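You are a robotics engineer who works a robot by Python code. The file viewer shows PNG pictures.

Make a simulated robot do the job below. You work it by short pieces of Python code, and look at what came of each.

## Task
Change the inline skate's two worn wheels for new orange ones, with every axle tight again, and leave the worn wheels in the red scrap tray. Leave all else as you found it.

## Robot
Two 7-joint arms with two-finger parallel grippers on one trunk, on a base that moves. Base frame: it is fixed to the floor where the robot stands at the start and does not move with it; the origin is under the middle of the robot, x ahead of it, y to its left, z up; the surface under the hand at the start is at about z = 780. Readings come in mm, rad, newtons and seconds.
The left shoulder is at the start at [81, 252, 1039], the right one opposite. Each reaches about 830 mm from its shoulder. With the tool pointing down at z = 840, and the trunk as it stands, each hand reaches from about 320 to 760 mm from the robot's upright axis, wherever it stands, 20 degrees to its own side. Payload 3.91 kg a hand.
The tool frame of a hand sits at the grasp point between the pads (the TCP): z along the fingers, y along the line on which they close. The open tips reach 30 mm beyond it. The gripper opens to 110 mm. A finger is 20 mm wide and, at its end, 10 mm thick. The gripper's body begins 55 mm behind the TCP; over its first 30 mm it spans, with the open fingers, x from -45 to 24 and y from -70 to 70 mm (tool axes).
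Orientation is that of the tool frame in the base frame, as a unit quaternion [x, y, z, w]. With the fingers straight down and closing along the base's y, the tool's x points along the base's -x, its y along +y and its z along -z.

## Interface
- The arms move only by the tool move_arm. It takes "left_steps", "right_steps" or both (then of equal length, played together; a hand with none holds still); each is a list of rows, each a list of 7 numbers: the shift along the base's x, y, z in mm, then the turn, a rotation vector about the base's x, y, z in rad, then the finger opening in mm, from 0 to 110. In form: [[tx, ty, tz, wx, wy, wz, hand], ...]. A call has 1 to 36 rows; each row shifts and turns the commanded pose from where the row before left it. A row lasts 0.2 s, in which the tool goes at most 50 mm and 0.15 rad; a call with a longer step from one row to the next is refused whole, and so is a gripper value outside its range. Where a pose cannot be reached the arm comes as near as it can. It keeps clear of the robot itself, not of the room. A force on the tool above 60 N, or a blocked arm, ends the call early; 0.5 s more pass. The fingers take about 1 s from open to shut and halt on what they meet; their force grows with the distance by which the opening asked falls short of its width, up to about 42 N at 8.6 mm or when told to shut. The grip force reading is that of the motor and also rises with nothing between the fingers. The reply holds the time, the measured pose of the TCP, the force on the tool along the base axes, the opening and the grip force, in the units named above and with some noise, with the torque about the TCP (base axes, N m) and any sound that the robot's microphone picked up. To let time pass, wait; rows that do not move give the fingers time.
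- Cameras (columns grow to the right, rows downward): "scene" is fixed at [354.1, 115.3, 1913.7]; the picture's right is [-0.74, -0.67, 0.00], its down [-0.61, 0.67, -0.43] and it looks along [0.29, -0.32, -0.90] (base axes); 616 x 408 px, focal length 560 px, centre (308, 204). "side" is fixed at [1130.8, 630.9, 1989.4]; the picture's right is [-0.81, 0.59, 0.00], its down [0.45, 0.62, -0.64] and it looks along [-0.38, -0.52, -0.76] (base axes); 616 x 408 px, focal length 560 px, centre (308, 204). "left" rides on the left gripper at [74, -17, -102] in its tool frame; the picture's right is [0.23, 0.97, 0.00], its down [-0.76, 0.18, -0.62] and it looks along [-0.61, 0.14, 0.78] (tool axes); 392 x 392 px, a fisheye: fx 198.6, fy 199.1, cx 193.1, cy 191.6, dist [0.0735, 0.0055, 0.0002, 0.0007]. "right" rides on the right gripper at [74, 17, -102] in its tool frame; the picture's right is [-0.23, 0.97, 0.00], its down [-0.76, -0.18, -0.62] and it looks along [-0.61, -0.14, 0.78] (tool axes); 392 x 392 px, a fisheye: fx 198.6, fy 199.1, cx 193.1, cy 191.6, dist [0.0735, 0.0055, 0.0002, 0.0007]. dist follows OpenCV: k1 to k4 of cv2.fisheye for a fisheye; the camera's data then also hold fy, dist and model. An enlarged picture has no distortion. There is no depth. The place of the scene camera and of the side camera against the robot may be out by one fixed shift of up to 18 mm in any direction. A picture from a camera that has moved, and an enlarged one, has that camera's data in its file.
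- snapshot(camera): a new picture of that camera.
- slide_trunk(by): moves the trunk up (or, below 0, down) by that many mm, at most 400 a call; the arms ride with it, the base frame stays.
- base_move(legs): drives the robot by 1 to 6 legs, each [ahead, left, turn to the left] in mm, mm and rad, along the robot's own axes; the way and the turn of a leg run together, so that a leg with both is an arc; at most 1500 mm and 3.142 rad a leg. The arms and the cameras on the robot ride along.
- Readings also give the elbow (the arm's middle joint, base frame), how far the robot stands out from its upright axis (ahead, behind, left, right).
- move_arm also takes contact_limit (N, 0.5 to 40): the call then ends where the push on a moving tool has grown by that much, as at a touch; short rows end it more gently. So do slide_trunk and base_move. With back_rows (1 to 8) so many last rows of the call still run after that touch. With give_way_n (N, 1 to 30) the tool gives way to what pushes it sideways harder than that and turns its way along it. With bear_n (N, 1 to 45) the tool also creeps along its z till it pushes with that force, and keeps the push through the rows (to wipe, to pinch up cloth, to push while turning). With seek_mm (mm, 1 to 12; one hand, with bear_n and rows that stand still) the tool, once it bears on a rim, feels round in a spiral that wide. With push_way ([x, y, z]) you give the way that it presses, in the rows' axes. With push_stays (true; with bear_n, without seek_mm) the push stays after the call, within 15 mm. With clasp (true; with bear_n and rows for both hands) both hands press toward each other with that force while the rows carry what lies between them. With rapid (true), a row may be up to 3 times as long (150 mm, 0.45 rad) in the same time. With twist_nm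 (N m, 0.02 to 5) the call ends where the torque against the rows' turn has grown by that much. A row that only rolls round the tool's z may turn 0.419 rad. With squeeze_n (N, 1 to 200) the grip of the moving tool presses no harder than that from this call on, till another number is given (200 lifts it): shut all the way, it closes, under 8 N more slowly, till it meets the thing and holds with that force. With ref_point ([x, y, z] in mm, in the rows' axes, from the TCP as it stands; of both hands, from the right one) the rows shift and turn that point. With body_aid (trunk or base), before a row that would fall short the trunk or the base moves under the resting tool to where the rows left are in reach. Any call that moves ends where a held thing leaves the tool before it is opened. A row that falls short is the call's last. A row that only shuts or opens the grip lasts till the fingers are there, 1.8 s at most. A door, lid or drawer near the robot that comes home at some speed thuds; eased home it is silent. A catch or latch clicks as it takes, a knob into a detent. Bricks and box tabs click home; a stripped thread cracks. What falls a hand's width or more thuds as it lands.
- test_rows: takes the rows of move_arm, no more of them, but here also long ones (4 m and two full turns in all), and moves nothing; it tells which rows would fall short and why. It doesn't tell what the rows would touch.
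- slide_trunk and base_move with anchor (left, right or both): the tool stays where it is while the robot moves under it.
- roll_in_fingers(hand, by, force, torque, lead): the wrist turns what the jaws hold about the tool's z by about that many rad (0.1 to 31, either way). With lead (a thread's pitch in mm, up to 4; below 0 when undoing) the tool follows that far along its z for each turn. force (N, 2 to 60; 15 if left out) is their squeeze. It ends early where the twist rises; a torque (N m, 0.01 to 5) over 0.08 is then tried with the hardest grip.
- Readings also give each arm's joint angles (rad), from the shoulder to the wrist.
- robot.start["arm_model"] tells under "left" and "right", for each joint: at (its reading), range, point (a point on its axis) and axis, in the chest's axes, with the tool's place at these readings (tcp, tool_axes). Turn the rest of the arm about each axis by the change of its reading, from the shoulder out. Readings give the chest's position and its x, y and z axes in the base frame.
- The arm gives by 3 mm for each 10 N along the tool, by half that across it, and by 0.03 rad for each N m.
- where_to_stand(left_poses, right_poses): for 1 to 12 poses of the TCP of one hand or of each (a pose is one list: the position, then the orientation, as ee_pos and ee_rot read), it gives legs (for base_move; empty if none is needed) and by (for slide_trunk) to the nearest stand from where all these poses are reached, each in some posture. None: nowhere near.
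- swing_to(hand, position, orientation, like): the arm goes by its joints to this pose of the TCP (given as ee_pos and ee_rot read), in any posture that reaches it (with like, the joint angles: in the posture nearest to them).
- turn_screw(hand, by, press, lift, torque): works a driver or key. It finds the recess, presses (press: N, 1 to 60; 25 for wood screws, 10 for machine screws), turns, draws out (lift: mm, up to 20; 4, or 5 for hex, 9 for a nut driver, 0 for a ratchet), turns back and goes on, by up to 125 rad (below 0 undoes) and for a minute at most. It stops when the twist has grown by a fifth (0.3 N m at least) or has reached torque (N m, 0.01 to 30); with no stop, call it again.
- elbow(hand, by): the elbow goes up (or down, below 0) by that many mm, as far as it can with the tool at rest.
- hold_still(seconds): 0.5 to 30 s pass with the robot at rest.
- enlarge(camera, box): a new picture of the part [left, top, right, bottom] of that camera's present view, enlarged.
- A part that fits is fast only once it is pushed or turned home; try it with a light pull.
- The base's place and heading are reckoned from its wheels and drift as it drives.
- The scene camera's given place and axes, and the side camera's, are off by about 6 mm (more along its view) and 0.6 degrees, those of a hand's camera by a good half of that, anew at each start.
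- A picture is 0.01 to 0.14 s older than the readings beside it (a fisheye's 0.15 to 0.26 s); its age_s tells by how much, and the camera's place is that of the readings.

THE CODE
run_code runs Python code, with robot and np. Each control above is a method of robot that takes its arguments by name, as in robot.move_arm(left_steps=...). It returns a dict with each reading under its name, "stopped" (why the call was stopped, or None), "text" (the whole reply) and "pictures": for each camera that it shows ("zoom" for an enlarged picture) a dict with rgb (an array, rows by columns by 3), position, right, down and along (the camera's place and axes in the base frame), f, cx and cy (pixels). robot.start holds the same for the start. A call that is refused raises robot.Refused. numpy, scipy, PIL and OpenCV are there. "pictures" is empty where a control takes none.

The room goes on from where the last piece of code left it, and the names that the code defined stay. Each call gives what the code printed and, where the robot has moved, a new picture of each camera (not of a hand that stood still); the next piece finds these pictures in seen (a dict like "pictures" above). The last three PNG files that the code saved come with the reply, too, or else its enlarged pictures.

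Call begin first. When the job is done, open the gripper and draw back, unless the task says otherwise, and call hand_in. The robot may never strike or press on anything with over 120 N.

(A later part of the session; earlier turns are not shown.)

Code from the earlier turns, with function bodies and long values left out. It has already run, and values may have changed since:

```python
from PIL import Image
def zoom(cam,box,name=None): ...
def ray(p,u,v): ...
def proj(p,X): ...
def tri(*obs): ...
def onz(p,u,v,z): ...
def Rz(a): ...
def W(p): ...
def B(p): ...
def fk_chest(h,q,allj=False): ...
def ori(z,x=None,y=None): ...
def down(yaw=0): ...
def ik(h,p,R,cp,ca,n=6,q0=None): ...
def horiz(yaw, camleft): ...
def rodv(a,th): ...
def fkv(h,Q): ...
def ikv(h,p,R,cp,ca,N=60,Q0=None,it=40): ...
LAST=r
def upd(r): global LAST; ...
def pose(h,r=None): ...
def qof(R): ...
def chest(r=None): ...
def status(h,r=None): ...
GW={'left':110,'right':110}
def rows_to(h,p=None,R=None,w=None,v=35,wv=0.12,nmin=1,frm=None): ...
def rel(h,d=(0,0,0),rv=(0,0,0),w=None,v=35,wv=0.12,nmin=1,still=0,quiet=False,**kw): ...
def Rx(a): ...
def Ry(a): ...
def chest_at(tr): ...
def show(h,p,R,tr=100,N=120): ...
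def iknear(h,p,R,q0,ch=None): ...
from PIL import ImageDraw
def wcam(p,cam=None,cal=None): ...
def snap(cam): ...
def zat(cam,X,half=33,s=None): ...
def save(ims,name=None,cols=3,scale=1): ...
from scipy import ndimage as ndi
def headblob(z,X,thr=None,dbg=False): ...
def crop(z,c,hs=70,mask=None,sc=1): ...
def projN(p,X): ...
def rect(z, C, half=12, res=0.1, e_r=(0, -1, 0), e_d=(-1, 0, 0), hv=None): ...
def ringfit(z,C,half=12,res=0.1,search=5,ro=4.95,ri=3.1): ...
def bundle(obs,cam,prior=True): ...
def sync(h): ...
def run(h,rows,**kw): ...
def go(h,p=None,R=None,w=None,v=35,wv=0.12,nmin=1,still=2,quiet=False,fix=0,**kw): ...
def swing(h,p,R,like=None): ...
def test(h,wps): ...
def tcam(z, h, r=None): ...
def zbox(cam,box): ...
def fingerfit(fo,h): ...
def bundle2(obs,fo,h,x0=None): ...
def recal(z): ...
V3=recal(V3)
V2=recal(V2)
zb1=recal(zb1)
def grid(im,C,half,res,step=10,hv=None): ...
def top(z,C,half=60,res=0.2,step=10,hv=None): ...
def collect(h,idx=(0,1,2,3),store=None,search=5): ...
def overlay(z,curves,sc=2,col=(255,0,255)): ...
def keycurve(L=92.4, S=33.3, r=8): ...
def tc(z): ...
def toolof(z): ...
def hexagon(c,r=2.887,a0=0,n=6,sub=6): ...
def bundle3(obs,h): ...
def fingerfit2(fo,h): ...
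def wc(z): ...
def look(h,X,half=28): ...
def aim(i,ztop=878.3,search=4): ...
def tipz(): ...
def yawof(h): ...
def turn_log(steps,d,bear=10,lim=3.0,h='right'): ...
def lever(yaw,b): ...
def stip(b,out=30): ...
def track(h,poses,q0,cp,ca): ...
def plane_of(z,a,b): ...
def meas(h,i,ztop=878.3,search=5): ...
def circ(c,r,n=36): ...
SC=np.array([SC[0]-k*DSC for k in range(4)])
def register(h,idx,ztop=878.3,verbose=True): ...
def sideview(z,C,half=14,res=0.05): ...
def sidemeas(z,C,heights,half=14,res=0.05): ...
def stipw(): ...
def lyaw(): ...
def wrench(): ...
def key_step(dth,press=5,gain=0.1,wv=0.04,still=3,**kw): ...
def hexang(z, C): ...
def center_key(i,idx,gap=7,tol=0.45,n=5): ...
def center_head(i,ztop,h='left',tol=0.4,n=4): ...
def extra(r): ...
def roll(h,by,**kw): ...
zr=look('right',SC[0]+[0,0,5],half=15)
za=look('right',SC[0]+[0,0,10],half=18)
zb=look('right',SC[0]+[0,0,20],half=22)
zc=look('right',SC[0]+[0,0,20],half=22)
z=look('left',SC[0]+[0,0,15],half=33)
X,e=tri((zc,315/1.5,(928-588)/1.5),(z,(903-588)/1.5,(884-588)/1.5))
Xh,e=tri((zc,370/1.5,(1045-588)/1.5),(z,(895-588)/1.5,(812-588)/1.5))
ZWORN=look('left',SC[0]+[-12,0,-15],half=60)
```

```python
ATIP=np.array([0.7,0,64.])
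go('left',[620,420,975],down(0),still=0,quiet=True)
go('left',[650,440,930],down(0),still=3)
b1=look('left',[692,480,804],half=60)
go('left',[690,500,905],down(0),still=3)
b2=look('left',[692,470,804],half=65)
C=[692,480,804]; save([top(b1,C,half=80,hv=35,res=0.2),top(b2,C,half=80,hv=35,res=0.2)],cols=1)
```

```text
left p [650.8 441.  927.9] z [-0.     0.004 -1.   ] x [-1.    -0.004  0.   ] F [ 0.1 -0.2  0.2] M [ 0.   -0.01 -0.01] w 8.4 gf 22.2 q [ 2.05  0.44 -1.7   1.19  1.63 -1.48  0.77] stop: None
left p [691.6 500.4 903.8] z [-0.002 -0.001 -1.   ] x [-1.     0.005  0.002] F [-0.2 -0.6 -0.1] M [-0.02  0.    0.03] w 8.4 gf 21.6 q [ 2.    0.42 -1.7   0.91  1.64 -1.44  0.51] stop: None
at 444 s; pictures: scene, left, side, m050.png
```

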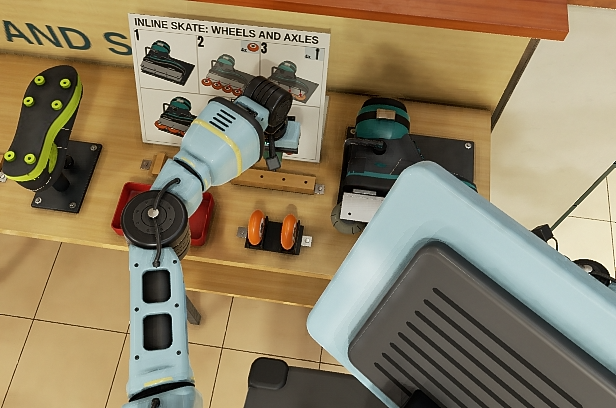

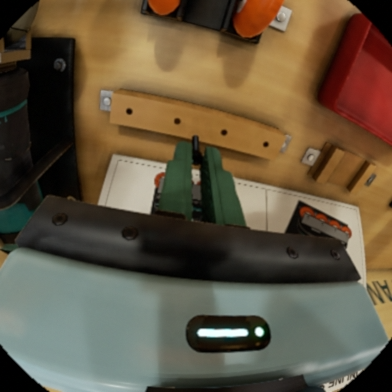

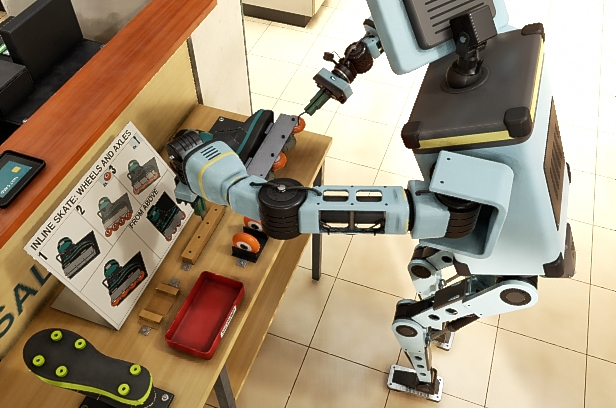

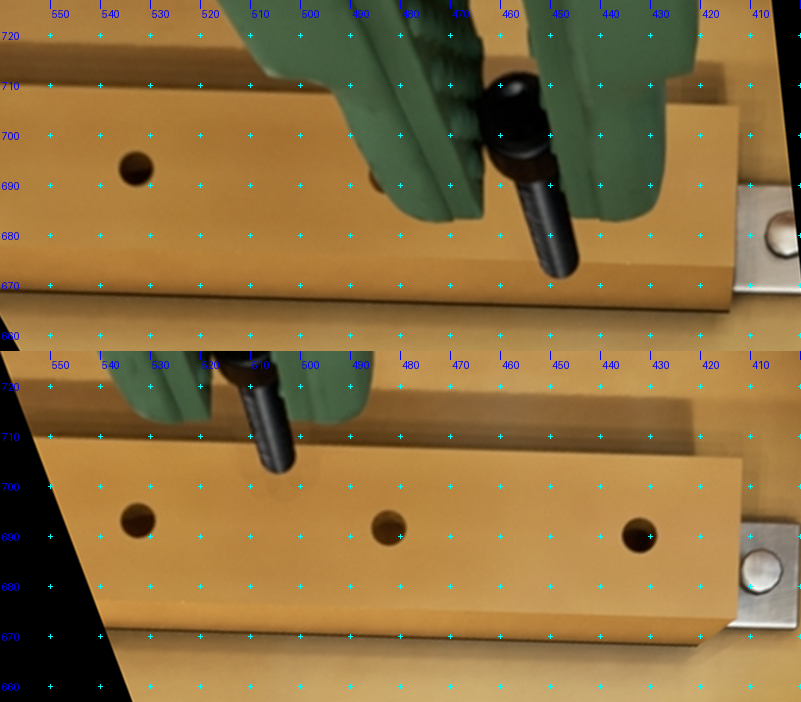

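```python
def circfit(z,C,r,half=None,res=0.08,search=4,sign=1,arc=None):
    half=half or r+search+2
    im=rect(z,C,half,res); g=ndi.gaussian_filter(np.log(im.astype(float).mean(2)+15),1.2); n=g.shape[0]; c0=(n-1)/2
    th=np.linspace(0,2*np.pi,72,endpoint=False) if arc is None else np.linspace(arc[0],arc[1],72)
    def samp(cx,cy,r): return ndi.map_coordinates(g,[cy[...,None]+r/res*np.sin(th),cx[...,None]+r/res*np.cos(th)],order=1,mode='nearest')
    def score(cx,cy): return np.clip(sign*(samp(cx,cy,r+0.3)-samp(cx,cy,r-0.3)),-0.3,0.3).mean(-1)/0.3
    a=np.arange(-search,search+.01,0.2)/res+c0; CX,CY=np.meshgrid(a,a); sc=score(CX,CY); k=np.unravel_index(sc.argmax(),sc.shape)
    a=np.arange(-4,4.01,0.25); CX,CY=np.meshgrid(a+CX[k],a+CY[k]); sc=score(CX,CY); m=sc>sc.max()-0.02
    cx,cy=CX[m].mean(),CY[m].mean()
    X=np.array(C,float)+np.array([-(cy-c0)*res,-(cx-c0)*res,0]); im=im.copy()
    for t in th[::3]: im[int(np.clip(round(cy+r/res*np.sin(t)),0,n-1)),int(np.clip(round(cx+r/res*np.cos(t)),0,n-1))]=(255,0,0)
    return X,proj(z,X),im,sc.max()
BH=np.array([[690.3,432.3,804.5],[691.75,482.3,804.5],[693.2,532.3,804.5],[694.65,582.3,804.5]])
def reg_block(idx):
    A=np.zeros((3,3));b=np.zeros(3);ims=[];z0=None
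    for i in idx:
        z=look('left',BH[i],half=25)
        if z0 is None: z0=z
        z.update({k:z0[k] for k in ('position','right','down','along','tp','tR')})
        X,uv,im,sc=circfit(z,BH[i],3.45); ims.append(im)
        if sc<0.6: print('weak',i,sc); continue
        o,d=ray(z,*uv); M=np.eye(3)-np.outer(d,d); A+=M; b+=M@(o-BH[i])
    return np.linalg.solve(A+np.diag([0,0,0.002]),b),z0,ims
def center_block(i,idx,gap=4,tol=0.45,n=6):
    for k in range(n):
        t,z0,ims=reg_block(idx); e=BH[i]+t+[0,0,gap]-(z0['tp']+z0['tR']@ATIP); print('  shift',t.round(2),'err',e.round(2))
        if np.hypot(*e[:2])<tol and abs(e[2])<1.5: break
        rel('left',e*0.8,v=6,still=3,quiet=True)
    return e,ims
go('left',BH[1]+[0.7,0,64+12],down(0),v=15,still=3)
e,ims=center_block(1,(0,2))
z=look('left',BH[1]+[0,0,10],half=25); save([z]+ims)
```

```text
left p [691.9 483.9 879.2] z [-0.002 -0.001 -1.   ] x [-1.     0.005  0.002] F [ 0.   0.7 -0.2] M [ 0.01 -0.02 -0.01] w 8.4 gf 21.2 q [ 1.95  0.37 -1.7   0.87  1.62 -1.41  0.52] stop: None
  shift [-1.19  1.05 -0.38] err [-0.54 -0.6  -7.08]
  shift [-0.62 -0.31  0.71] err [-0.44 -0.55 -1.99]
  shift [-0.85 -0.16 -0.18] err [-0.59  0.53 -0.08]
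  shift [-1.02 -0.58 -0.19] err [ 0.51 -0.39  0.01]
  shift [-1.08 -0.44 -0.1 ] err [ 0.45 -0.25  0.2 ]
  shift [-1.95  0.03  0.33] err [-0.62  0.68  0.23]
at 450 s; pictures: scene, left, side, m051.png
```

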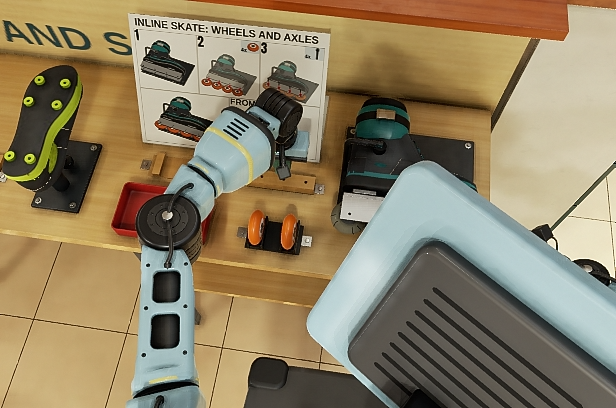

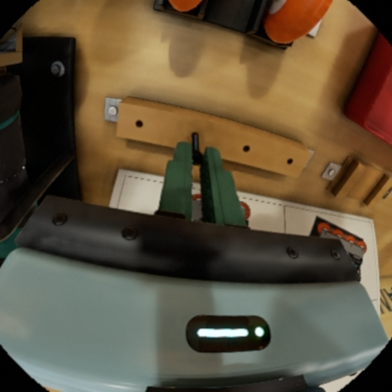

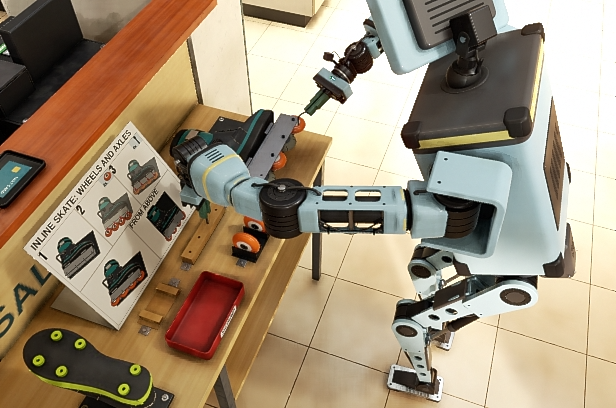

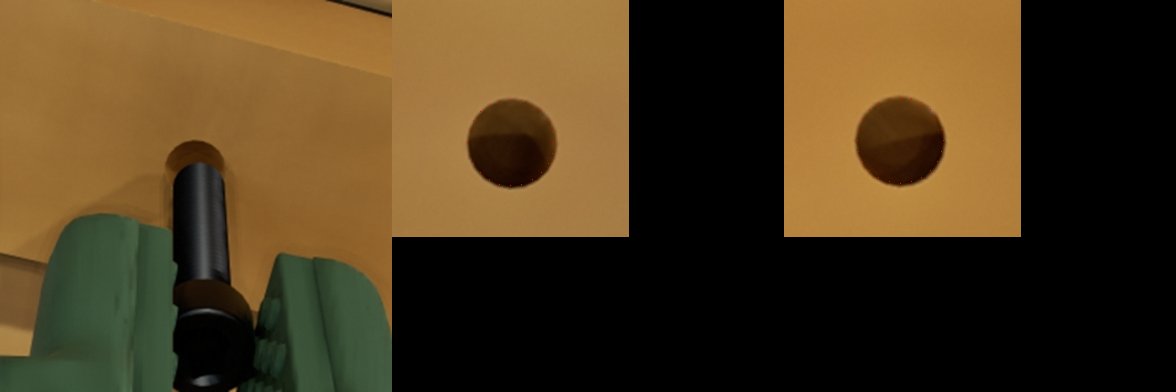

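```python
z_before=pose('left')[0][2]
rel('left',[0,0,-10],v=1,still=0,contact_limit=3); print('sank',z_before-pose('left')[0][2])
if not LAST['stopped']:
    rel('left',[0,0,-22],v=1.5,still=0,contact_limit=3); print('sank',z_before-pose('left')[0][2])
z=look('left',BH[1]+[0,0,10],half=25); zr=look('right',BH[1]+[0,0,10],half=15); save([z,zr])
```

```text
left p [691.6 482.7 864.3] z [-0.002 -0.001 -1.   ] x [-1.     0.005  0.002] F [ 0.1  0.4 -1.2] M [-0.01  0.03 -0.03] w 8.4 gf 22.8 q [ 1.92  0.36 -1.7   0.85  1.61 -1.39  0.51] stop: None
sank 9.300000000000068
STOPPED stopped in row 15 (left hand): the force on the tool changed by as much as was asked; the commanded pose now lies on the row's line, as far along as the tool got
left p [691.4 480.9 845.8] z [-0.002 -0.001 -1.   ] x [-1.     0.005  0.002] F [ 0.5 -0.1  0.5] M [0. 0. 0.] w 8.4 gf 22.0 q [ 1.89  0.35 -1.69  0.82  1.59 -1.37  0.5 ] stop: stopped in row 15 (left hand): the force on the tool changed by as much as was asked; the commanded pose now lies on the row's line, as far along as the tool got
sank 27.800000000000068
at 456 s; pictures: scene, left, side, m052.png
```

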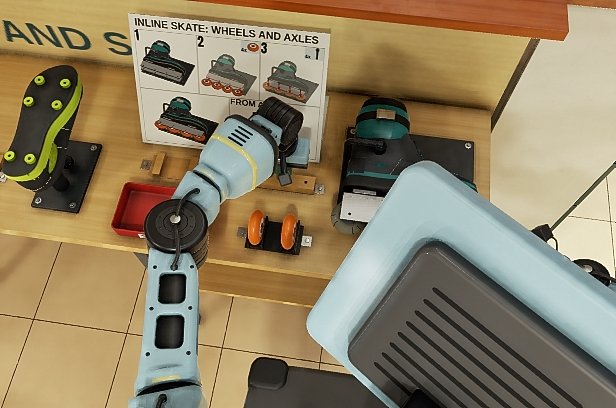

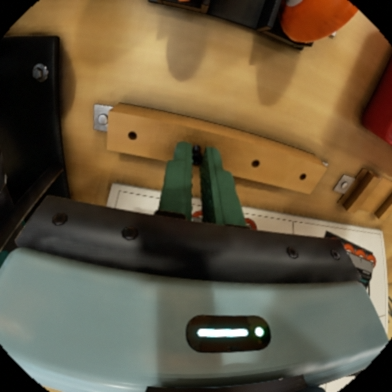

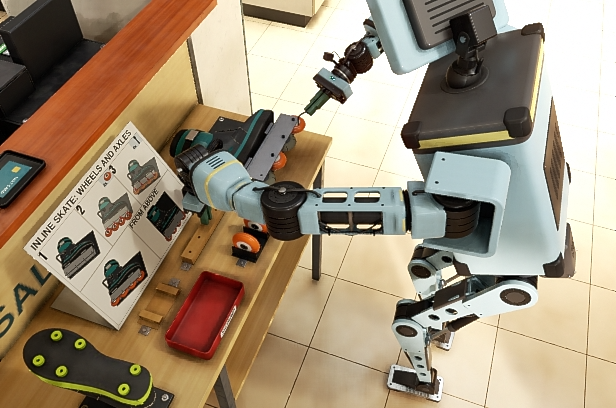

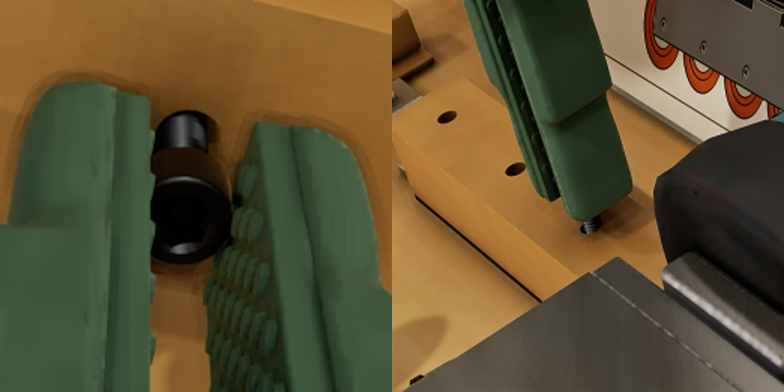

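```python
AXPARK=pose('left')
go('left',w=22,still=2); sync('left')
rel('left',[0,0,30],v=10,still=3)
z=look('left',BH[1]+[0,0,15],half=25); save([z])
go('left',[640,480,960],down(0))
cp,ca=chest()
for Y in (330,170):
  for yw in (0,-15,-30):
    for cl in (True,False):
        R=horiz(np.radians(yw),cl); c=np.array([590,Y,857.]); o=[]
        for d in (45,130):
            p=c-R[:,2]*45-np.array([d-45,0,0]); mg,Q,el=ikv('left',p,R,cp,ca,N=60)
            k=[j for j in range(len(mg)) if Q[j,1]<1.57 and Q[j,5]<0 and Q[j,2]<0]
            o.append(('%.2f'%mg[k[0]],Q[k[0]].round(2).tolist(),el[k[0]].round(0).tolist()) if k else None)
        print(Y,yw,cl,o)
```

```text
left p [691.5 480.8 845.8] z [-0.002 -0.001 -1.   ] x [-1.     0.005  0.002] F [ 0.6  0.1 -0.1] M [0.01 0.01 0.03] w 21.4 gf 0.1 q [ 1.89  0.35 -1.69  0.82  1.59 -1.37  0.5 ] stop: None
left p [693.  482.1 875.9] z [-0.002 -0.001 -1.   ] x [-1.     0.005  0.002] F [-0.6 -0.1  0.4] M [-0.    0.01  0.02] w 21.4 gf 0.0 q [ 1.93  0.37 -1.67  0.86  1.59 -1.42  0.52] stop: None
left p [642.1 480.3 961.4] z [ 0.004  0.002 -1.   ] x [-1.    -0.007 -0.004] F [-0.4  1.1 -0.6] M [ 0.03 -0.02 -0.01] w 21.4 gf 0.0 q [ 2.08  0.56 -1.64  1.28  1.62 -1.54  0.75] stop: None
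330 0 True [('0.67', [0.71, 0.29, -0.98, 1.85, -1.1, -1.06, -0.19], [193.0, 592.0, 833.0]), ('0.48', [0.36, 0.21, -0.86, 2.03, -1.33, -0.93, -0.3], [82.0, 571.0, 814.0])]
330 0 False [('0.32', [0.37, -0.08, -0.52, 1.85, -1.28, -0.56, 2.68], [90.0, 482.0, 813.0]), ('0.25', [0.12, -0.06, -0.58, 2.03, -1.46, -0.56, 2.75], [7.0, 489.0, 823.0])]
330 -15 True [('0.59', [0.47, 0.24, -0.62, 1.92, -0.92, -0.49, -0.49], [125.0, 584.0, 818.0]), ('0.40', [0.12, 0.09, -0.49, 2.12, -0.94, -0.32, -0.74], [11.0, 541.0, 821.0])]
330 -15 False [('0.40', [0.34, 0.0, -0.39, 1.92, -0.57, -0.29, 2.08], [83.0, 512.0, 811.0]), ('0.40', [0.09, 0.03, -0.45, 2.12, -0.82, -0.26, 2.24], [1.0, 522.0, 823.0])]
330 -30 True [('0.60', [0.43, 0.24, -0.41, 1.92, 0.33, -0.22, -1.68], [115.0, 588.0, 818.0]), ('0.38', [0.14, 0.16, -0.34, 2.13, 0.55, -0.24, -2.07], [19.0, 567.0, 822.0])]
330 -30 False [('0.60', [0.47, 0.31, -0.49, 1.92, -0.03, -0.21, 1.89], [127.0, 611.0, 824.0]), ('0.38', [0.15, 0.17, -0.35, 2.13, 0.51, -0.23, 1.12], [21.0, 571.0, 822.0])]
170 0 True [('0.36', [1.24, -0.04, -1.61, 1.42, -0.78, -1.54, 0.1], [325.0, 473.0, 909.0]), ('0.37', [0.93, -0.03, -1.47, 1.61, -1.09, -1.54, -0.11], [247.0, 478.0, 851.0])]
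170 0 False [('0.27', [1.57, -0.12, -2.01, 1.42, -0.36, -1.74, -2.73], [379.0, 448.0, 989.0]), ('0.10', [0.47, -0.19, -1.01, 1.61, -1.53, -1.04, 2.9], [112.0, 433.0, 823.0])]
170 -15 True [('0.54', [1.15, 0.14, -1.49, 1.59, -0.88, -1.2, 0.04], [310.0, 533.0, 891.0]), ('0.56', [1.06, 0.15, -1.58, 1.78, -0.96, -1.38, -0.04], [282.0, 539.0, 870.0])]
170 -15 False [('0.37', [1.68, 0.01, -2.12, 1.59, -0.42, -1.56, -2.64], [400.0, 493.0, 1016.0]), ('0.27', [0.34, -0.12, -0.85, 1.78, -1.4, -0.61, 2.74], [75.0, 460.0, 817.0])]
170 -30 True [('0.70', [1.26, 0.3, -1.56, 1.68, -0.86, -0.94, 0.16], [329.0, 585.0, 917.0]), ('0.63', [0.72, 0.25, -1.16, 1.88, -1.02, -0.73, -0.27], [191.0, 575.0, 829.0])]
170 -30 False [('0.41', [1.69, 0.18, -2.1, 1.68, -0.64, -1.26, -2.6], [402.0, 549.0, 1020.0]), ('0.34', [0.31, -0.06, -0.7, 1.88, -0.74, -0.28, 2.15], [67.0, 483.0, 814.0])]
at 460 s; pictures: scene, left, side, m053.png
```

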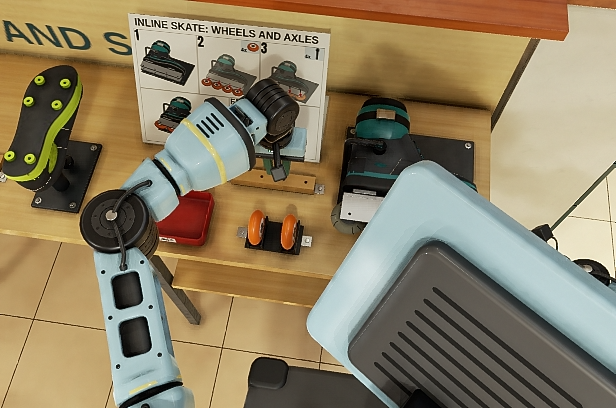

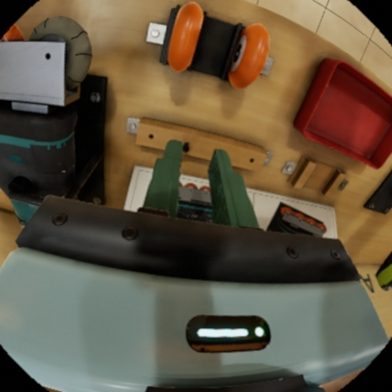

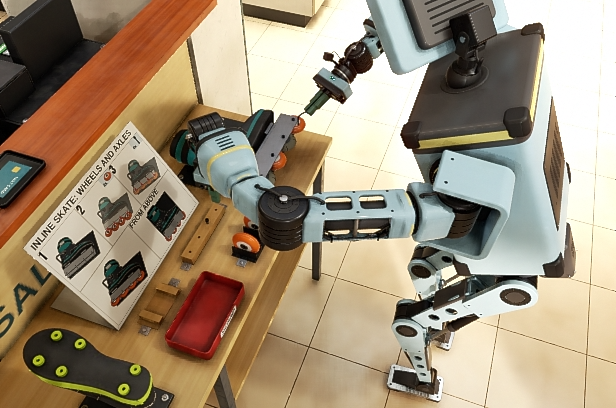

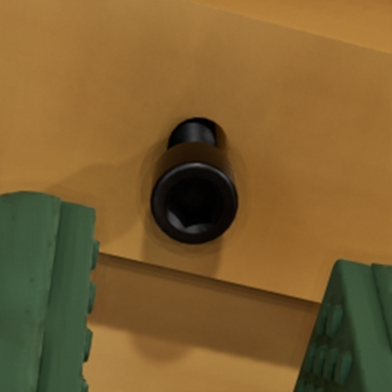

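```python
k1=look('left',[553,485,815],half=62)
go('left',[570,470,965],down(0),still=3)
k2=look('left',[553,485,815],half=62)
YF=-0.029
RH=horiz(YF,True)
test('left',[([520,400,1000],down(0)),([490,360,950],RH),([480,333,857],RH),([547,331,857],RH)])
save([k1,k2],scale=2)
```

```text
left p [570.5 468.8 965.7] z [ 0.003  0.004 -1.   ] x [-1.    -0.007 -0.003] F [0.7 1.  0.5] M [ 0.    0.   -0.01] w 21.4 gf 0.1 q [ 2.11  0.69 -1.66  1.64  1.63 -1.54  0.97] stop: None
left hand would fall short: row 2, 3 (row 2: joint 3, 6 at its end (1 is at the shoulder); short by 4.0 mm and 0.087 rad; another posture of the arm reaches the last pose; with body_aid the robot looks for a place from which the rows are in reach)
at 461 s; pictures: scene, left, side, m054.png
```

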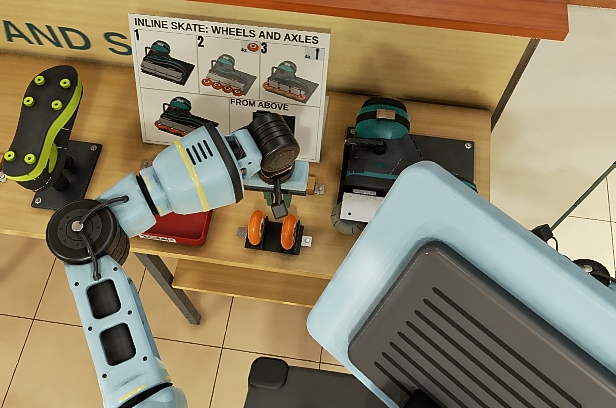

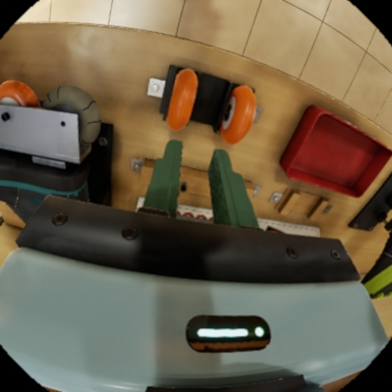

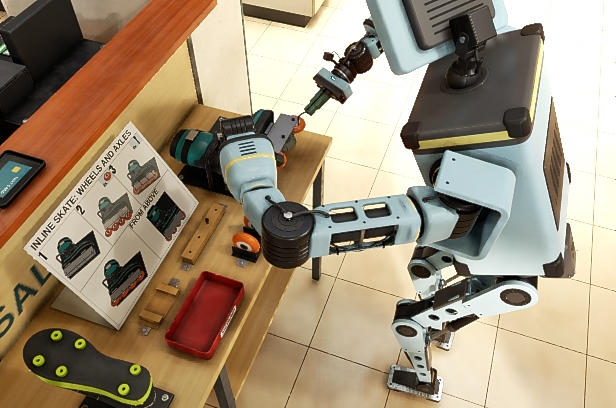

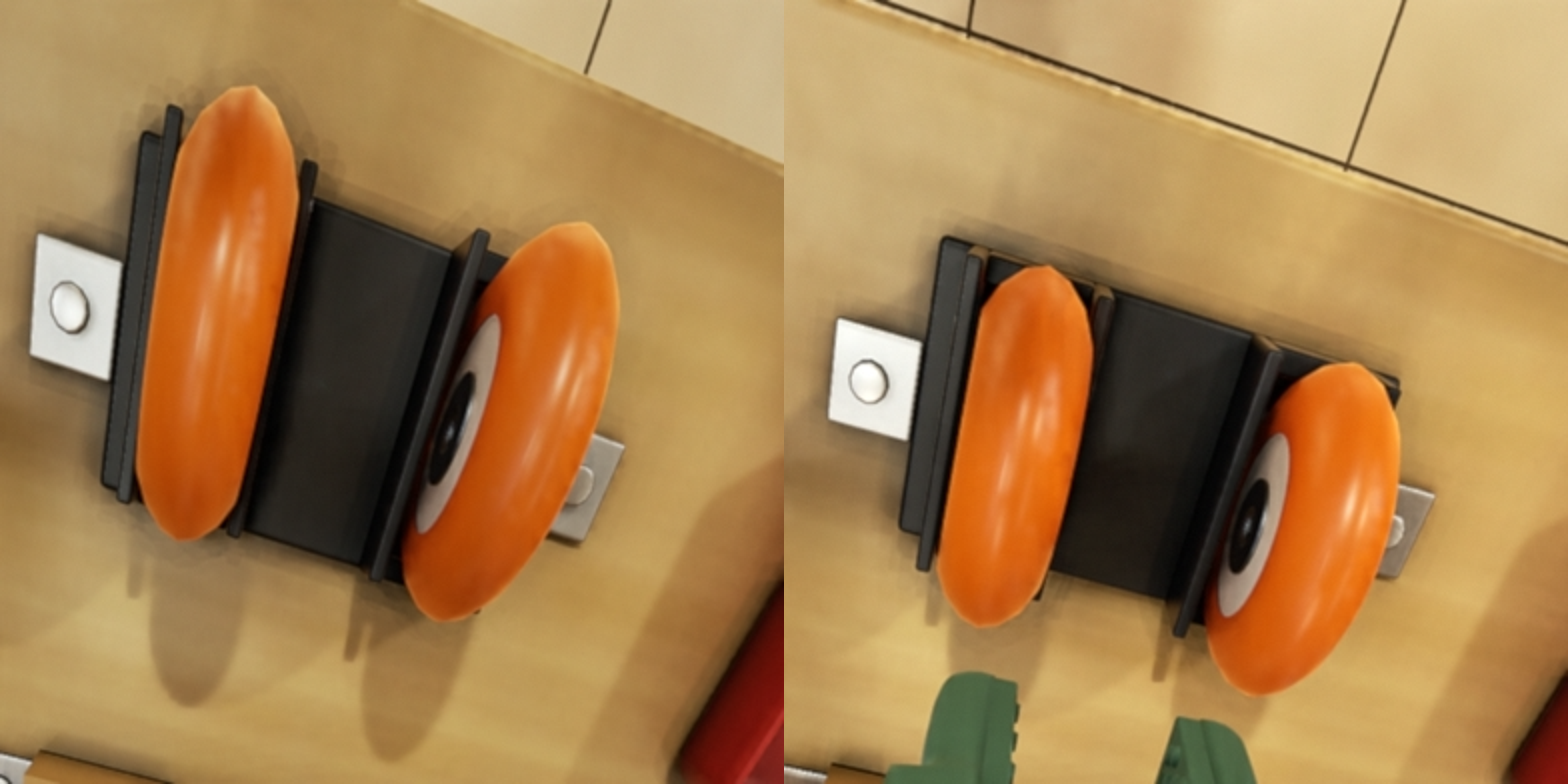

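```python
for yw,pp in ((-0.6,[520,380,960]),(-0.8,[520,360,960]),(-0.5,[540,400,970])):
    test('left',[([540,420,1000],down(0)),(pp,horiz(yw,True)),([480,345,870],horiz(yw/2,True)),([480,333,857],RH),([547,331,857],RH)])
```

```text
every row is in reach
every row is in reach
every row is in reach
at 461 s; pictures: scene, side
```

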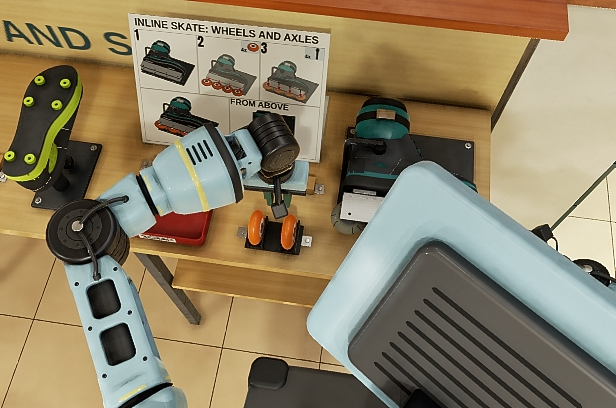

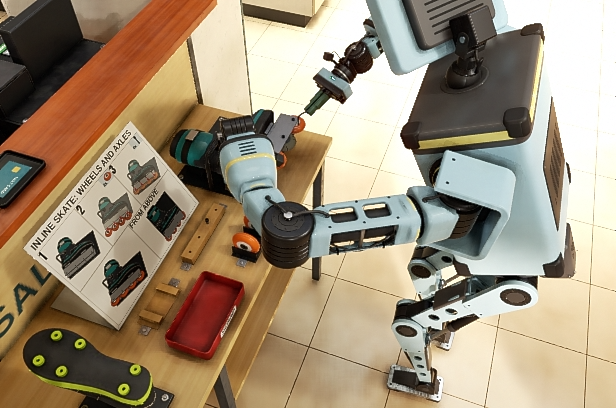

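```python
go('left',[540,420,1000],down(0),w=44,still=0,quiet=True)
go('left',[520,380,960],horiz(-0.6,True),still=0,quiet=True)
go('left',[480,345,870],horiz(-0.3,True),still=0,quiet=True)
go('left',[490,333,857],RH,still=3,fix=1); print(W(LAST['left_elbow']))
z=look('left',[580,325,857],half=55); zr=look('right',[560,330,857],half=40)
save([z,zr],scale=2)
```

```text
left p [491.3 332.8 858.7] z [ 1.    -0.027 -0.007] x [0.027 1.    0.005] F [0.1 0.1 0.7] M [ 0.   -0.01 -0.03] w 43.6 gf 0.0 q [ 1.45  0.41 -1.96  2.   -0.7  -1.79  0.28] stop: None
[352.968 623.352 965.4  ]
at 469 s; pictures: scene, left, side, m055.png
```

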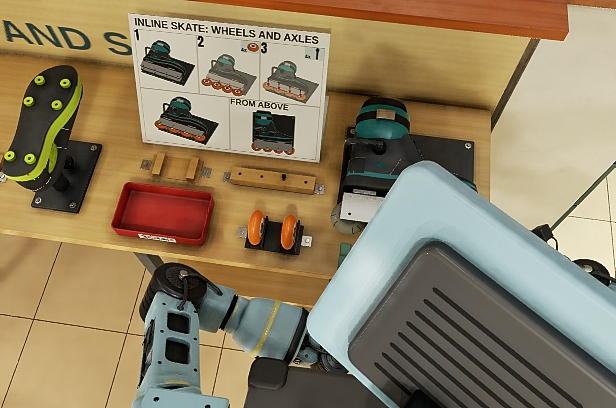

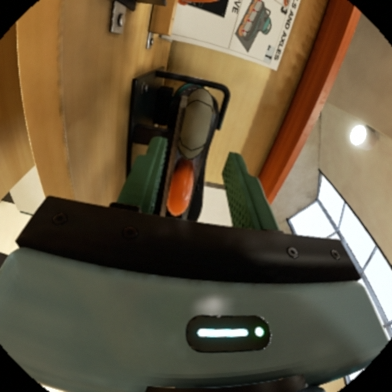

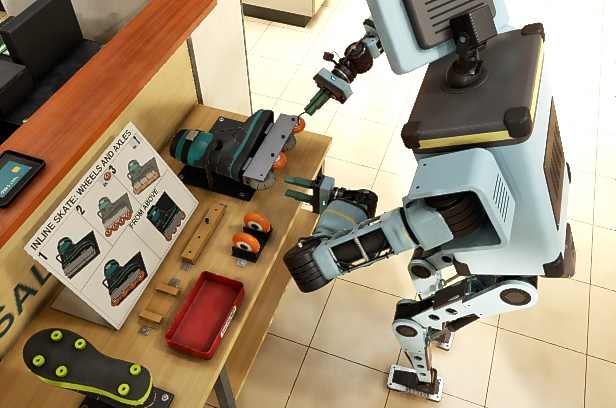

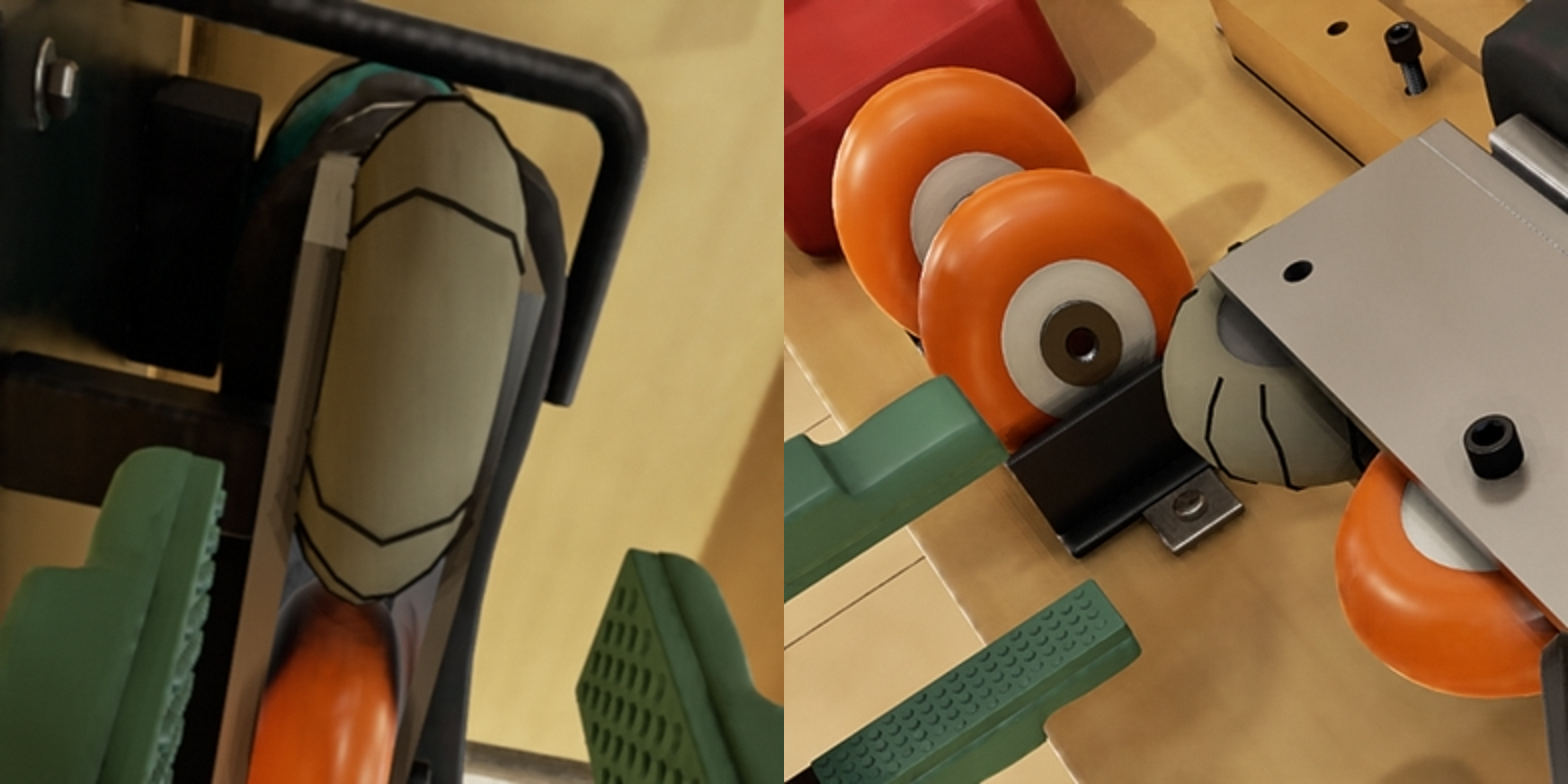

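```python
def front(z,X0,Yc,zc,half=40,hv=25,res=0.1,gam=0.6):
    er=np.array([np.sin(YF),-np.cos(YF),0]); im=rect(z,[X0,Yc,zc],half,res,e_r=er,e_d=(0,0,-1),hv=hv)
    I=Image.fromarray(np.clip(im.astype(float)**gam*255**(1-gam),0,255).astype(np.uint8)); d=ImageDraw.Draw(I)
    for zz in np.arange(np.ceil((zc-hv)/5)*5,zc+hv,5):
        v=(zc+hv-zz)/res; d.text((2,v-5),'%d'%zz,fill=(255,255,0))
        for Y in np.arange(np.ceil((Yc-half)/10)*10,Yc+half,10):
            u=(Yc+half-Y)/res; d.line([(u-3,v),(u+3,v)],fill=(0,255,255)); d.line([(u,v-2),(u,v+2)],fill=(0,255,255))
    for Y in np.arange(np.ceil((Yc-half)/10)*10,Yc+half,10): d.text(((Yc+half-Y)/res,2),'%d'%Y,fill=(255,255,0))
    return I
I1=front(z,579,320,857)
I2=top(ZWORN,[575,330,873.3],half=40,hv=25,res=0.1); I3=top(ZWORN,[575,330,857],half=40,hv=25,res=0.1)
save([I1,I2,I3],cols=2)
```

```text
at 469 s; pictures: m056.png
```

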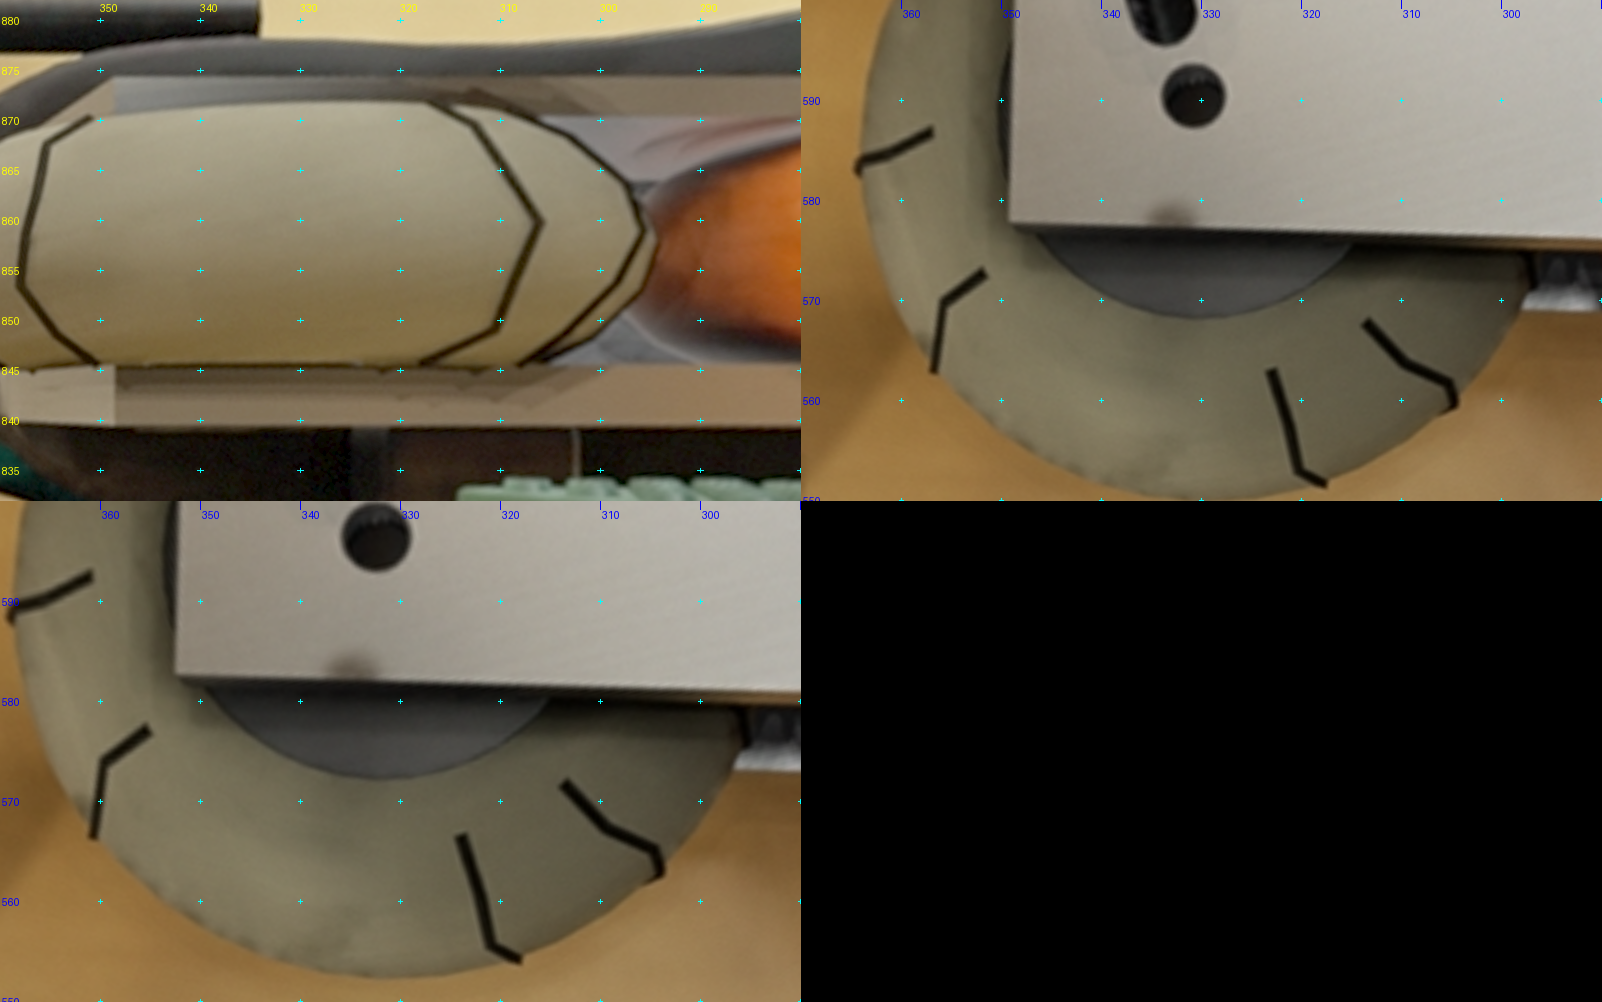

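```python
go('left',[520,332,858],RH,w=40,v=15,still=0,quiet=True)
go('left',[544.5,331.3,858],RH,w=36,v=4,still=3,contact_limit=4)
z=look('left',[577,325,858],half=55); I1=front(z,577.3,320,857); zr=look('right',[570,330,857],half=25)
save([I1,zr])
```

```text
left p [545.7 332.9 858.6] z [ 1.    -0.027  0.002] x [ 0.027  1.    -0.007] F [ 0.1 -0.6  0.4] M [0.   0.   0.03] w 35.6 gf 0.0 q [ 1.48  0.42 -1.9   1.86 -0.65 -1.64  0.33] stop: None
at 473 s; pictures: scene, left, side, m057.png
```

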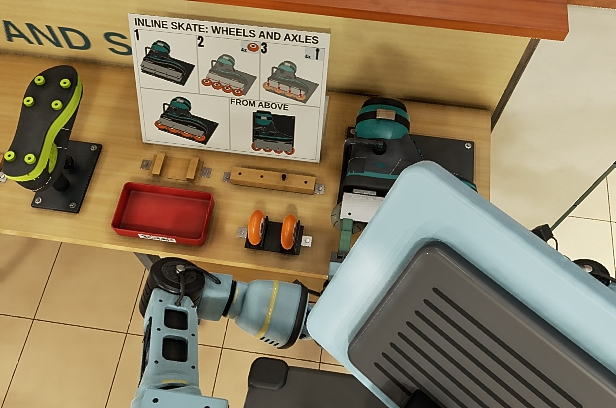

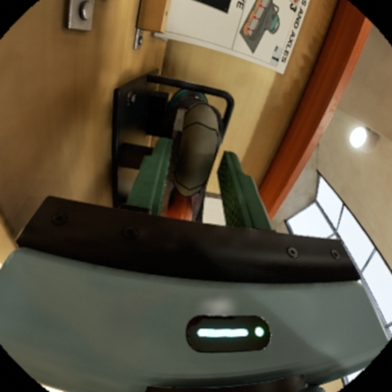

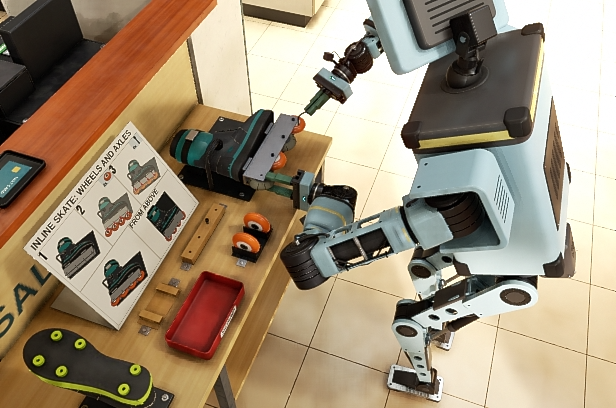

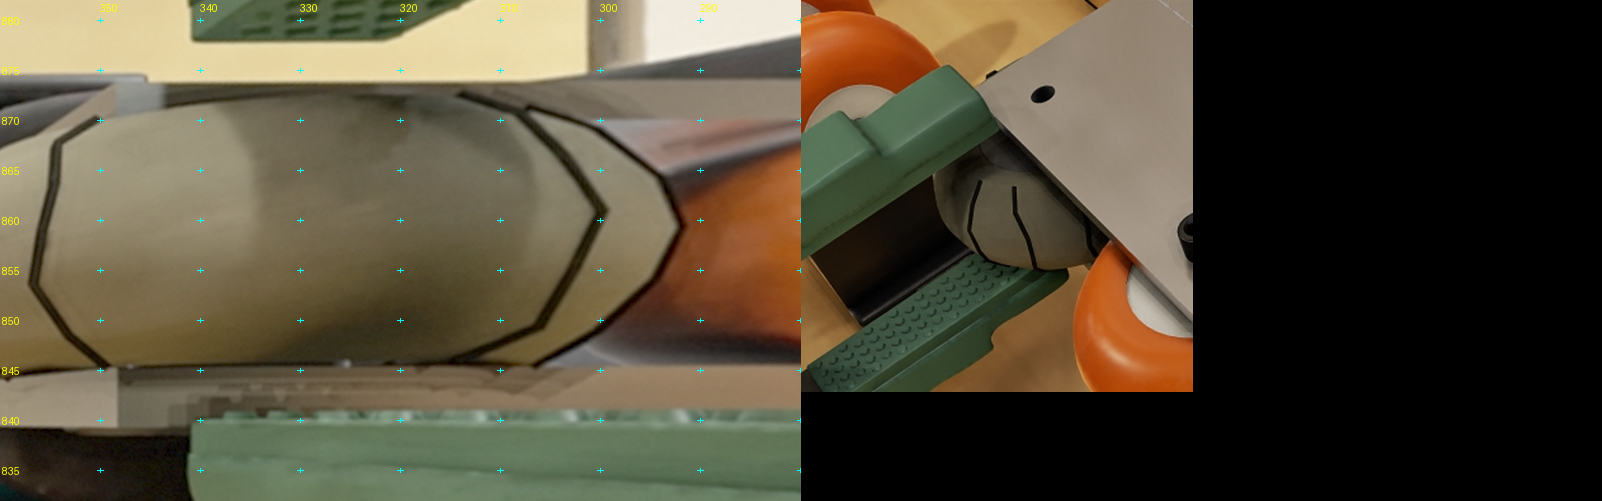

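```python
rel('left',[-0.4,-1.5,-0.6],still=2)
go('left',w=0,still=3,squeeze_n=35)
WH1=pose('left')
ax=RH[:,2]
rel('left',-12*ax,v=2,still=2,contact_limit=12)
if not LAST['stopped']: rel('left',-63*ax,v=4,still=2,contact_limit=12)
z=look('left',[560,325,858],half=70); zr=look('right',[545,330,857],half=40); save([z,zr],scale=1.5)
```

```text
left p [545.8 332.1 858. ] z [ 1.    -0.027  0.002] x [ 0.027  1.    -0.007] F [ 0.1 -0.3 -0.3] M [ 0.05  0.   -0.03] w 35.6 gf 0.1 q [ 1.48  0.41 -1.9   1.86 -0.65 -1.64  0.33] stop: None
left p [545.9 332.2 857.9] z [ 1.    -0.027  0.002] x [ 0.027  1.    -0.007] F [-0.1 -0.4  0.3] M [-0.04 -0.03  0.  ] w 23.7 gf 33.0 q [ 1.48  0.41 -1.9   1.86 -0.65 -1.64  0.33] stop: None
left p [533.4 331.2 858.7] z [ 1.    -0.027  0.003] x [ 0.027  1.    -0.004] F [ 0.3  0.4 -0.5] M [-0.01 -0.04  0.01] w 23.7 gf 33.2 q [ 1.48  0.41 -1.92  1.89 -0.66 -1.68  0.32] stop: None
left p [470.  334.2 856.7] z [ 1.    -0.027  0.002] x [ 0.027  1.    -0.004] F [0.7 0.1 0.5] M [ 0.02  0.02 -0.02] w 23.7 gf 33.2 q [ 1.32  0.44 -1.87  2.03 -0.82 -1.77  0.19] stop: None
at 480 s; pictures: scene, left, side, m058.png
```

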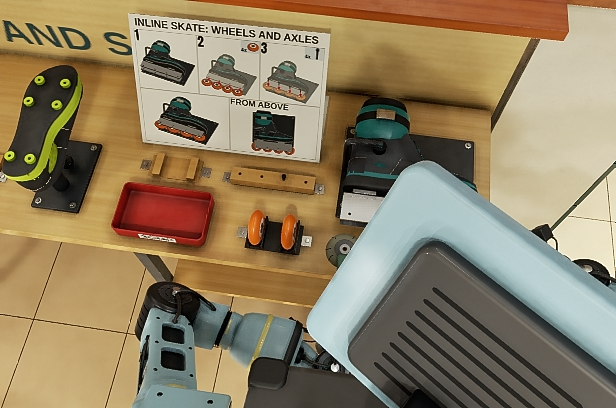

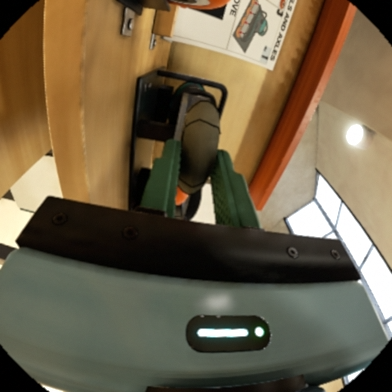

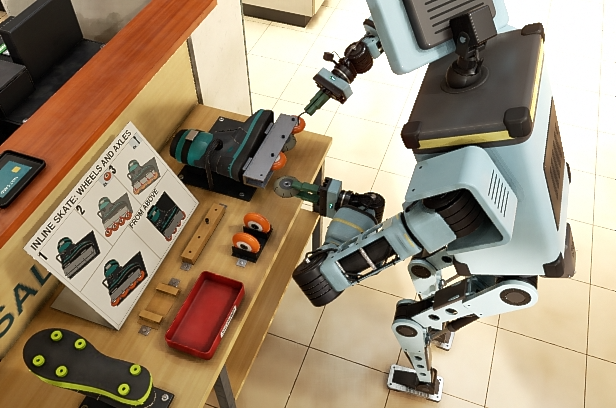

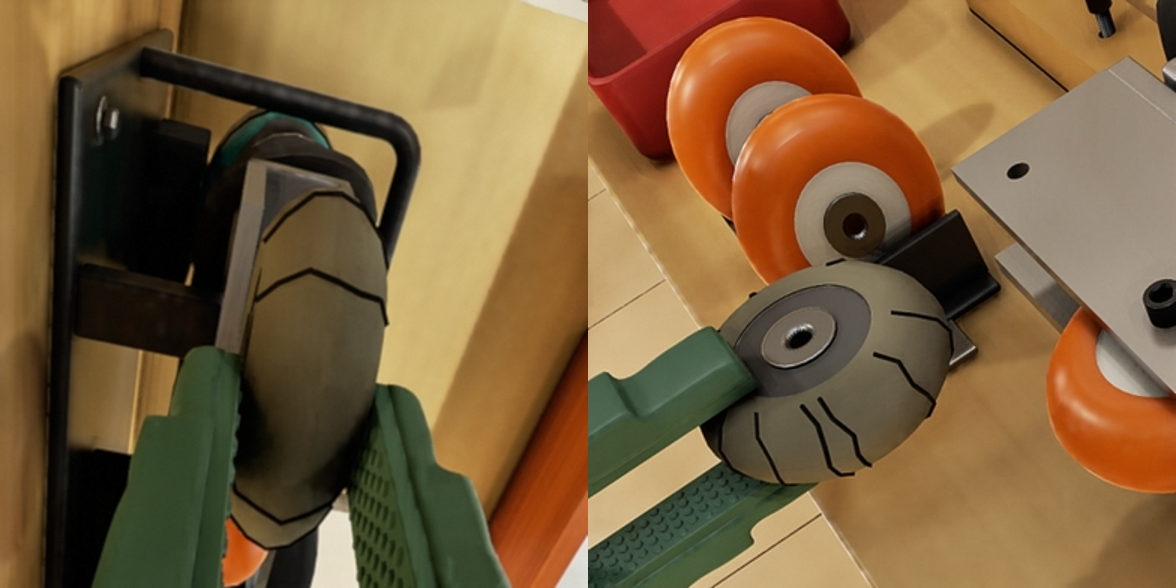

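```python
C=[575,720,814]; save([top(V2,C,half=120,hv=80,res=0.4,step=20),top(V3,C,half=120,hv=80,res=0.4,step=20)])
def slant(pitch,yaw=0): return Rz(yaw)@Ry(pitch)@horiz(0,True)
RT=slant(np.radians(55),YF); print(RT[:,2])
test('left',[([470,340,960],horiz(-0.2,True)),([520,560,980],slant(np.radians(30),-0.2)),([560,765,930],RT),([560,765,852],RT)])
```

```text
[ 0.573 -0.017 -0.819]
every row is in reach
at 480 s; pictures: scene, side, m059.png
```

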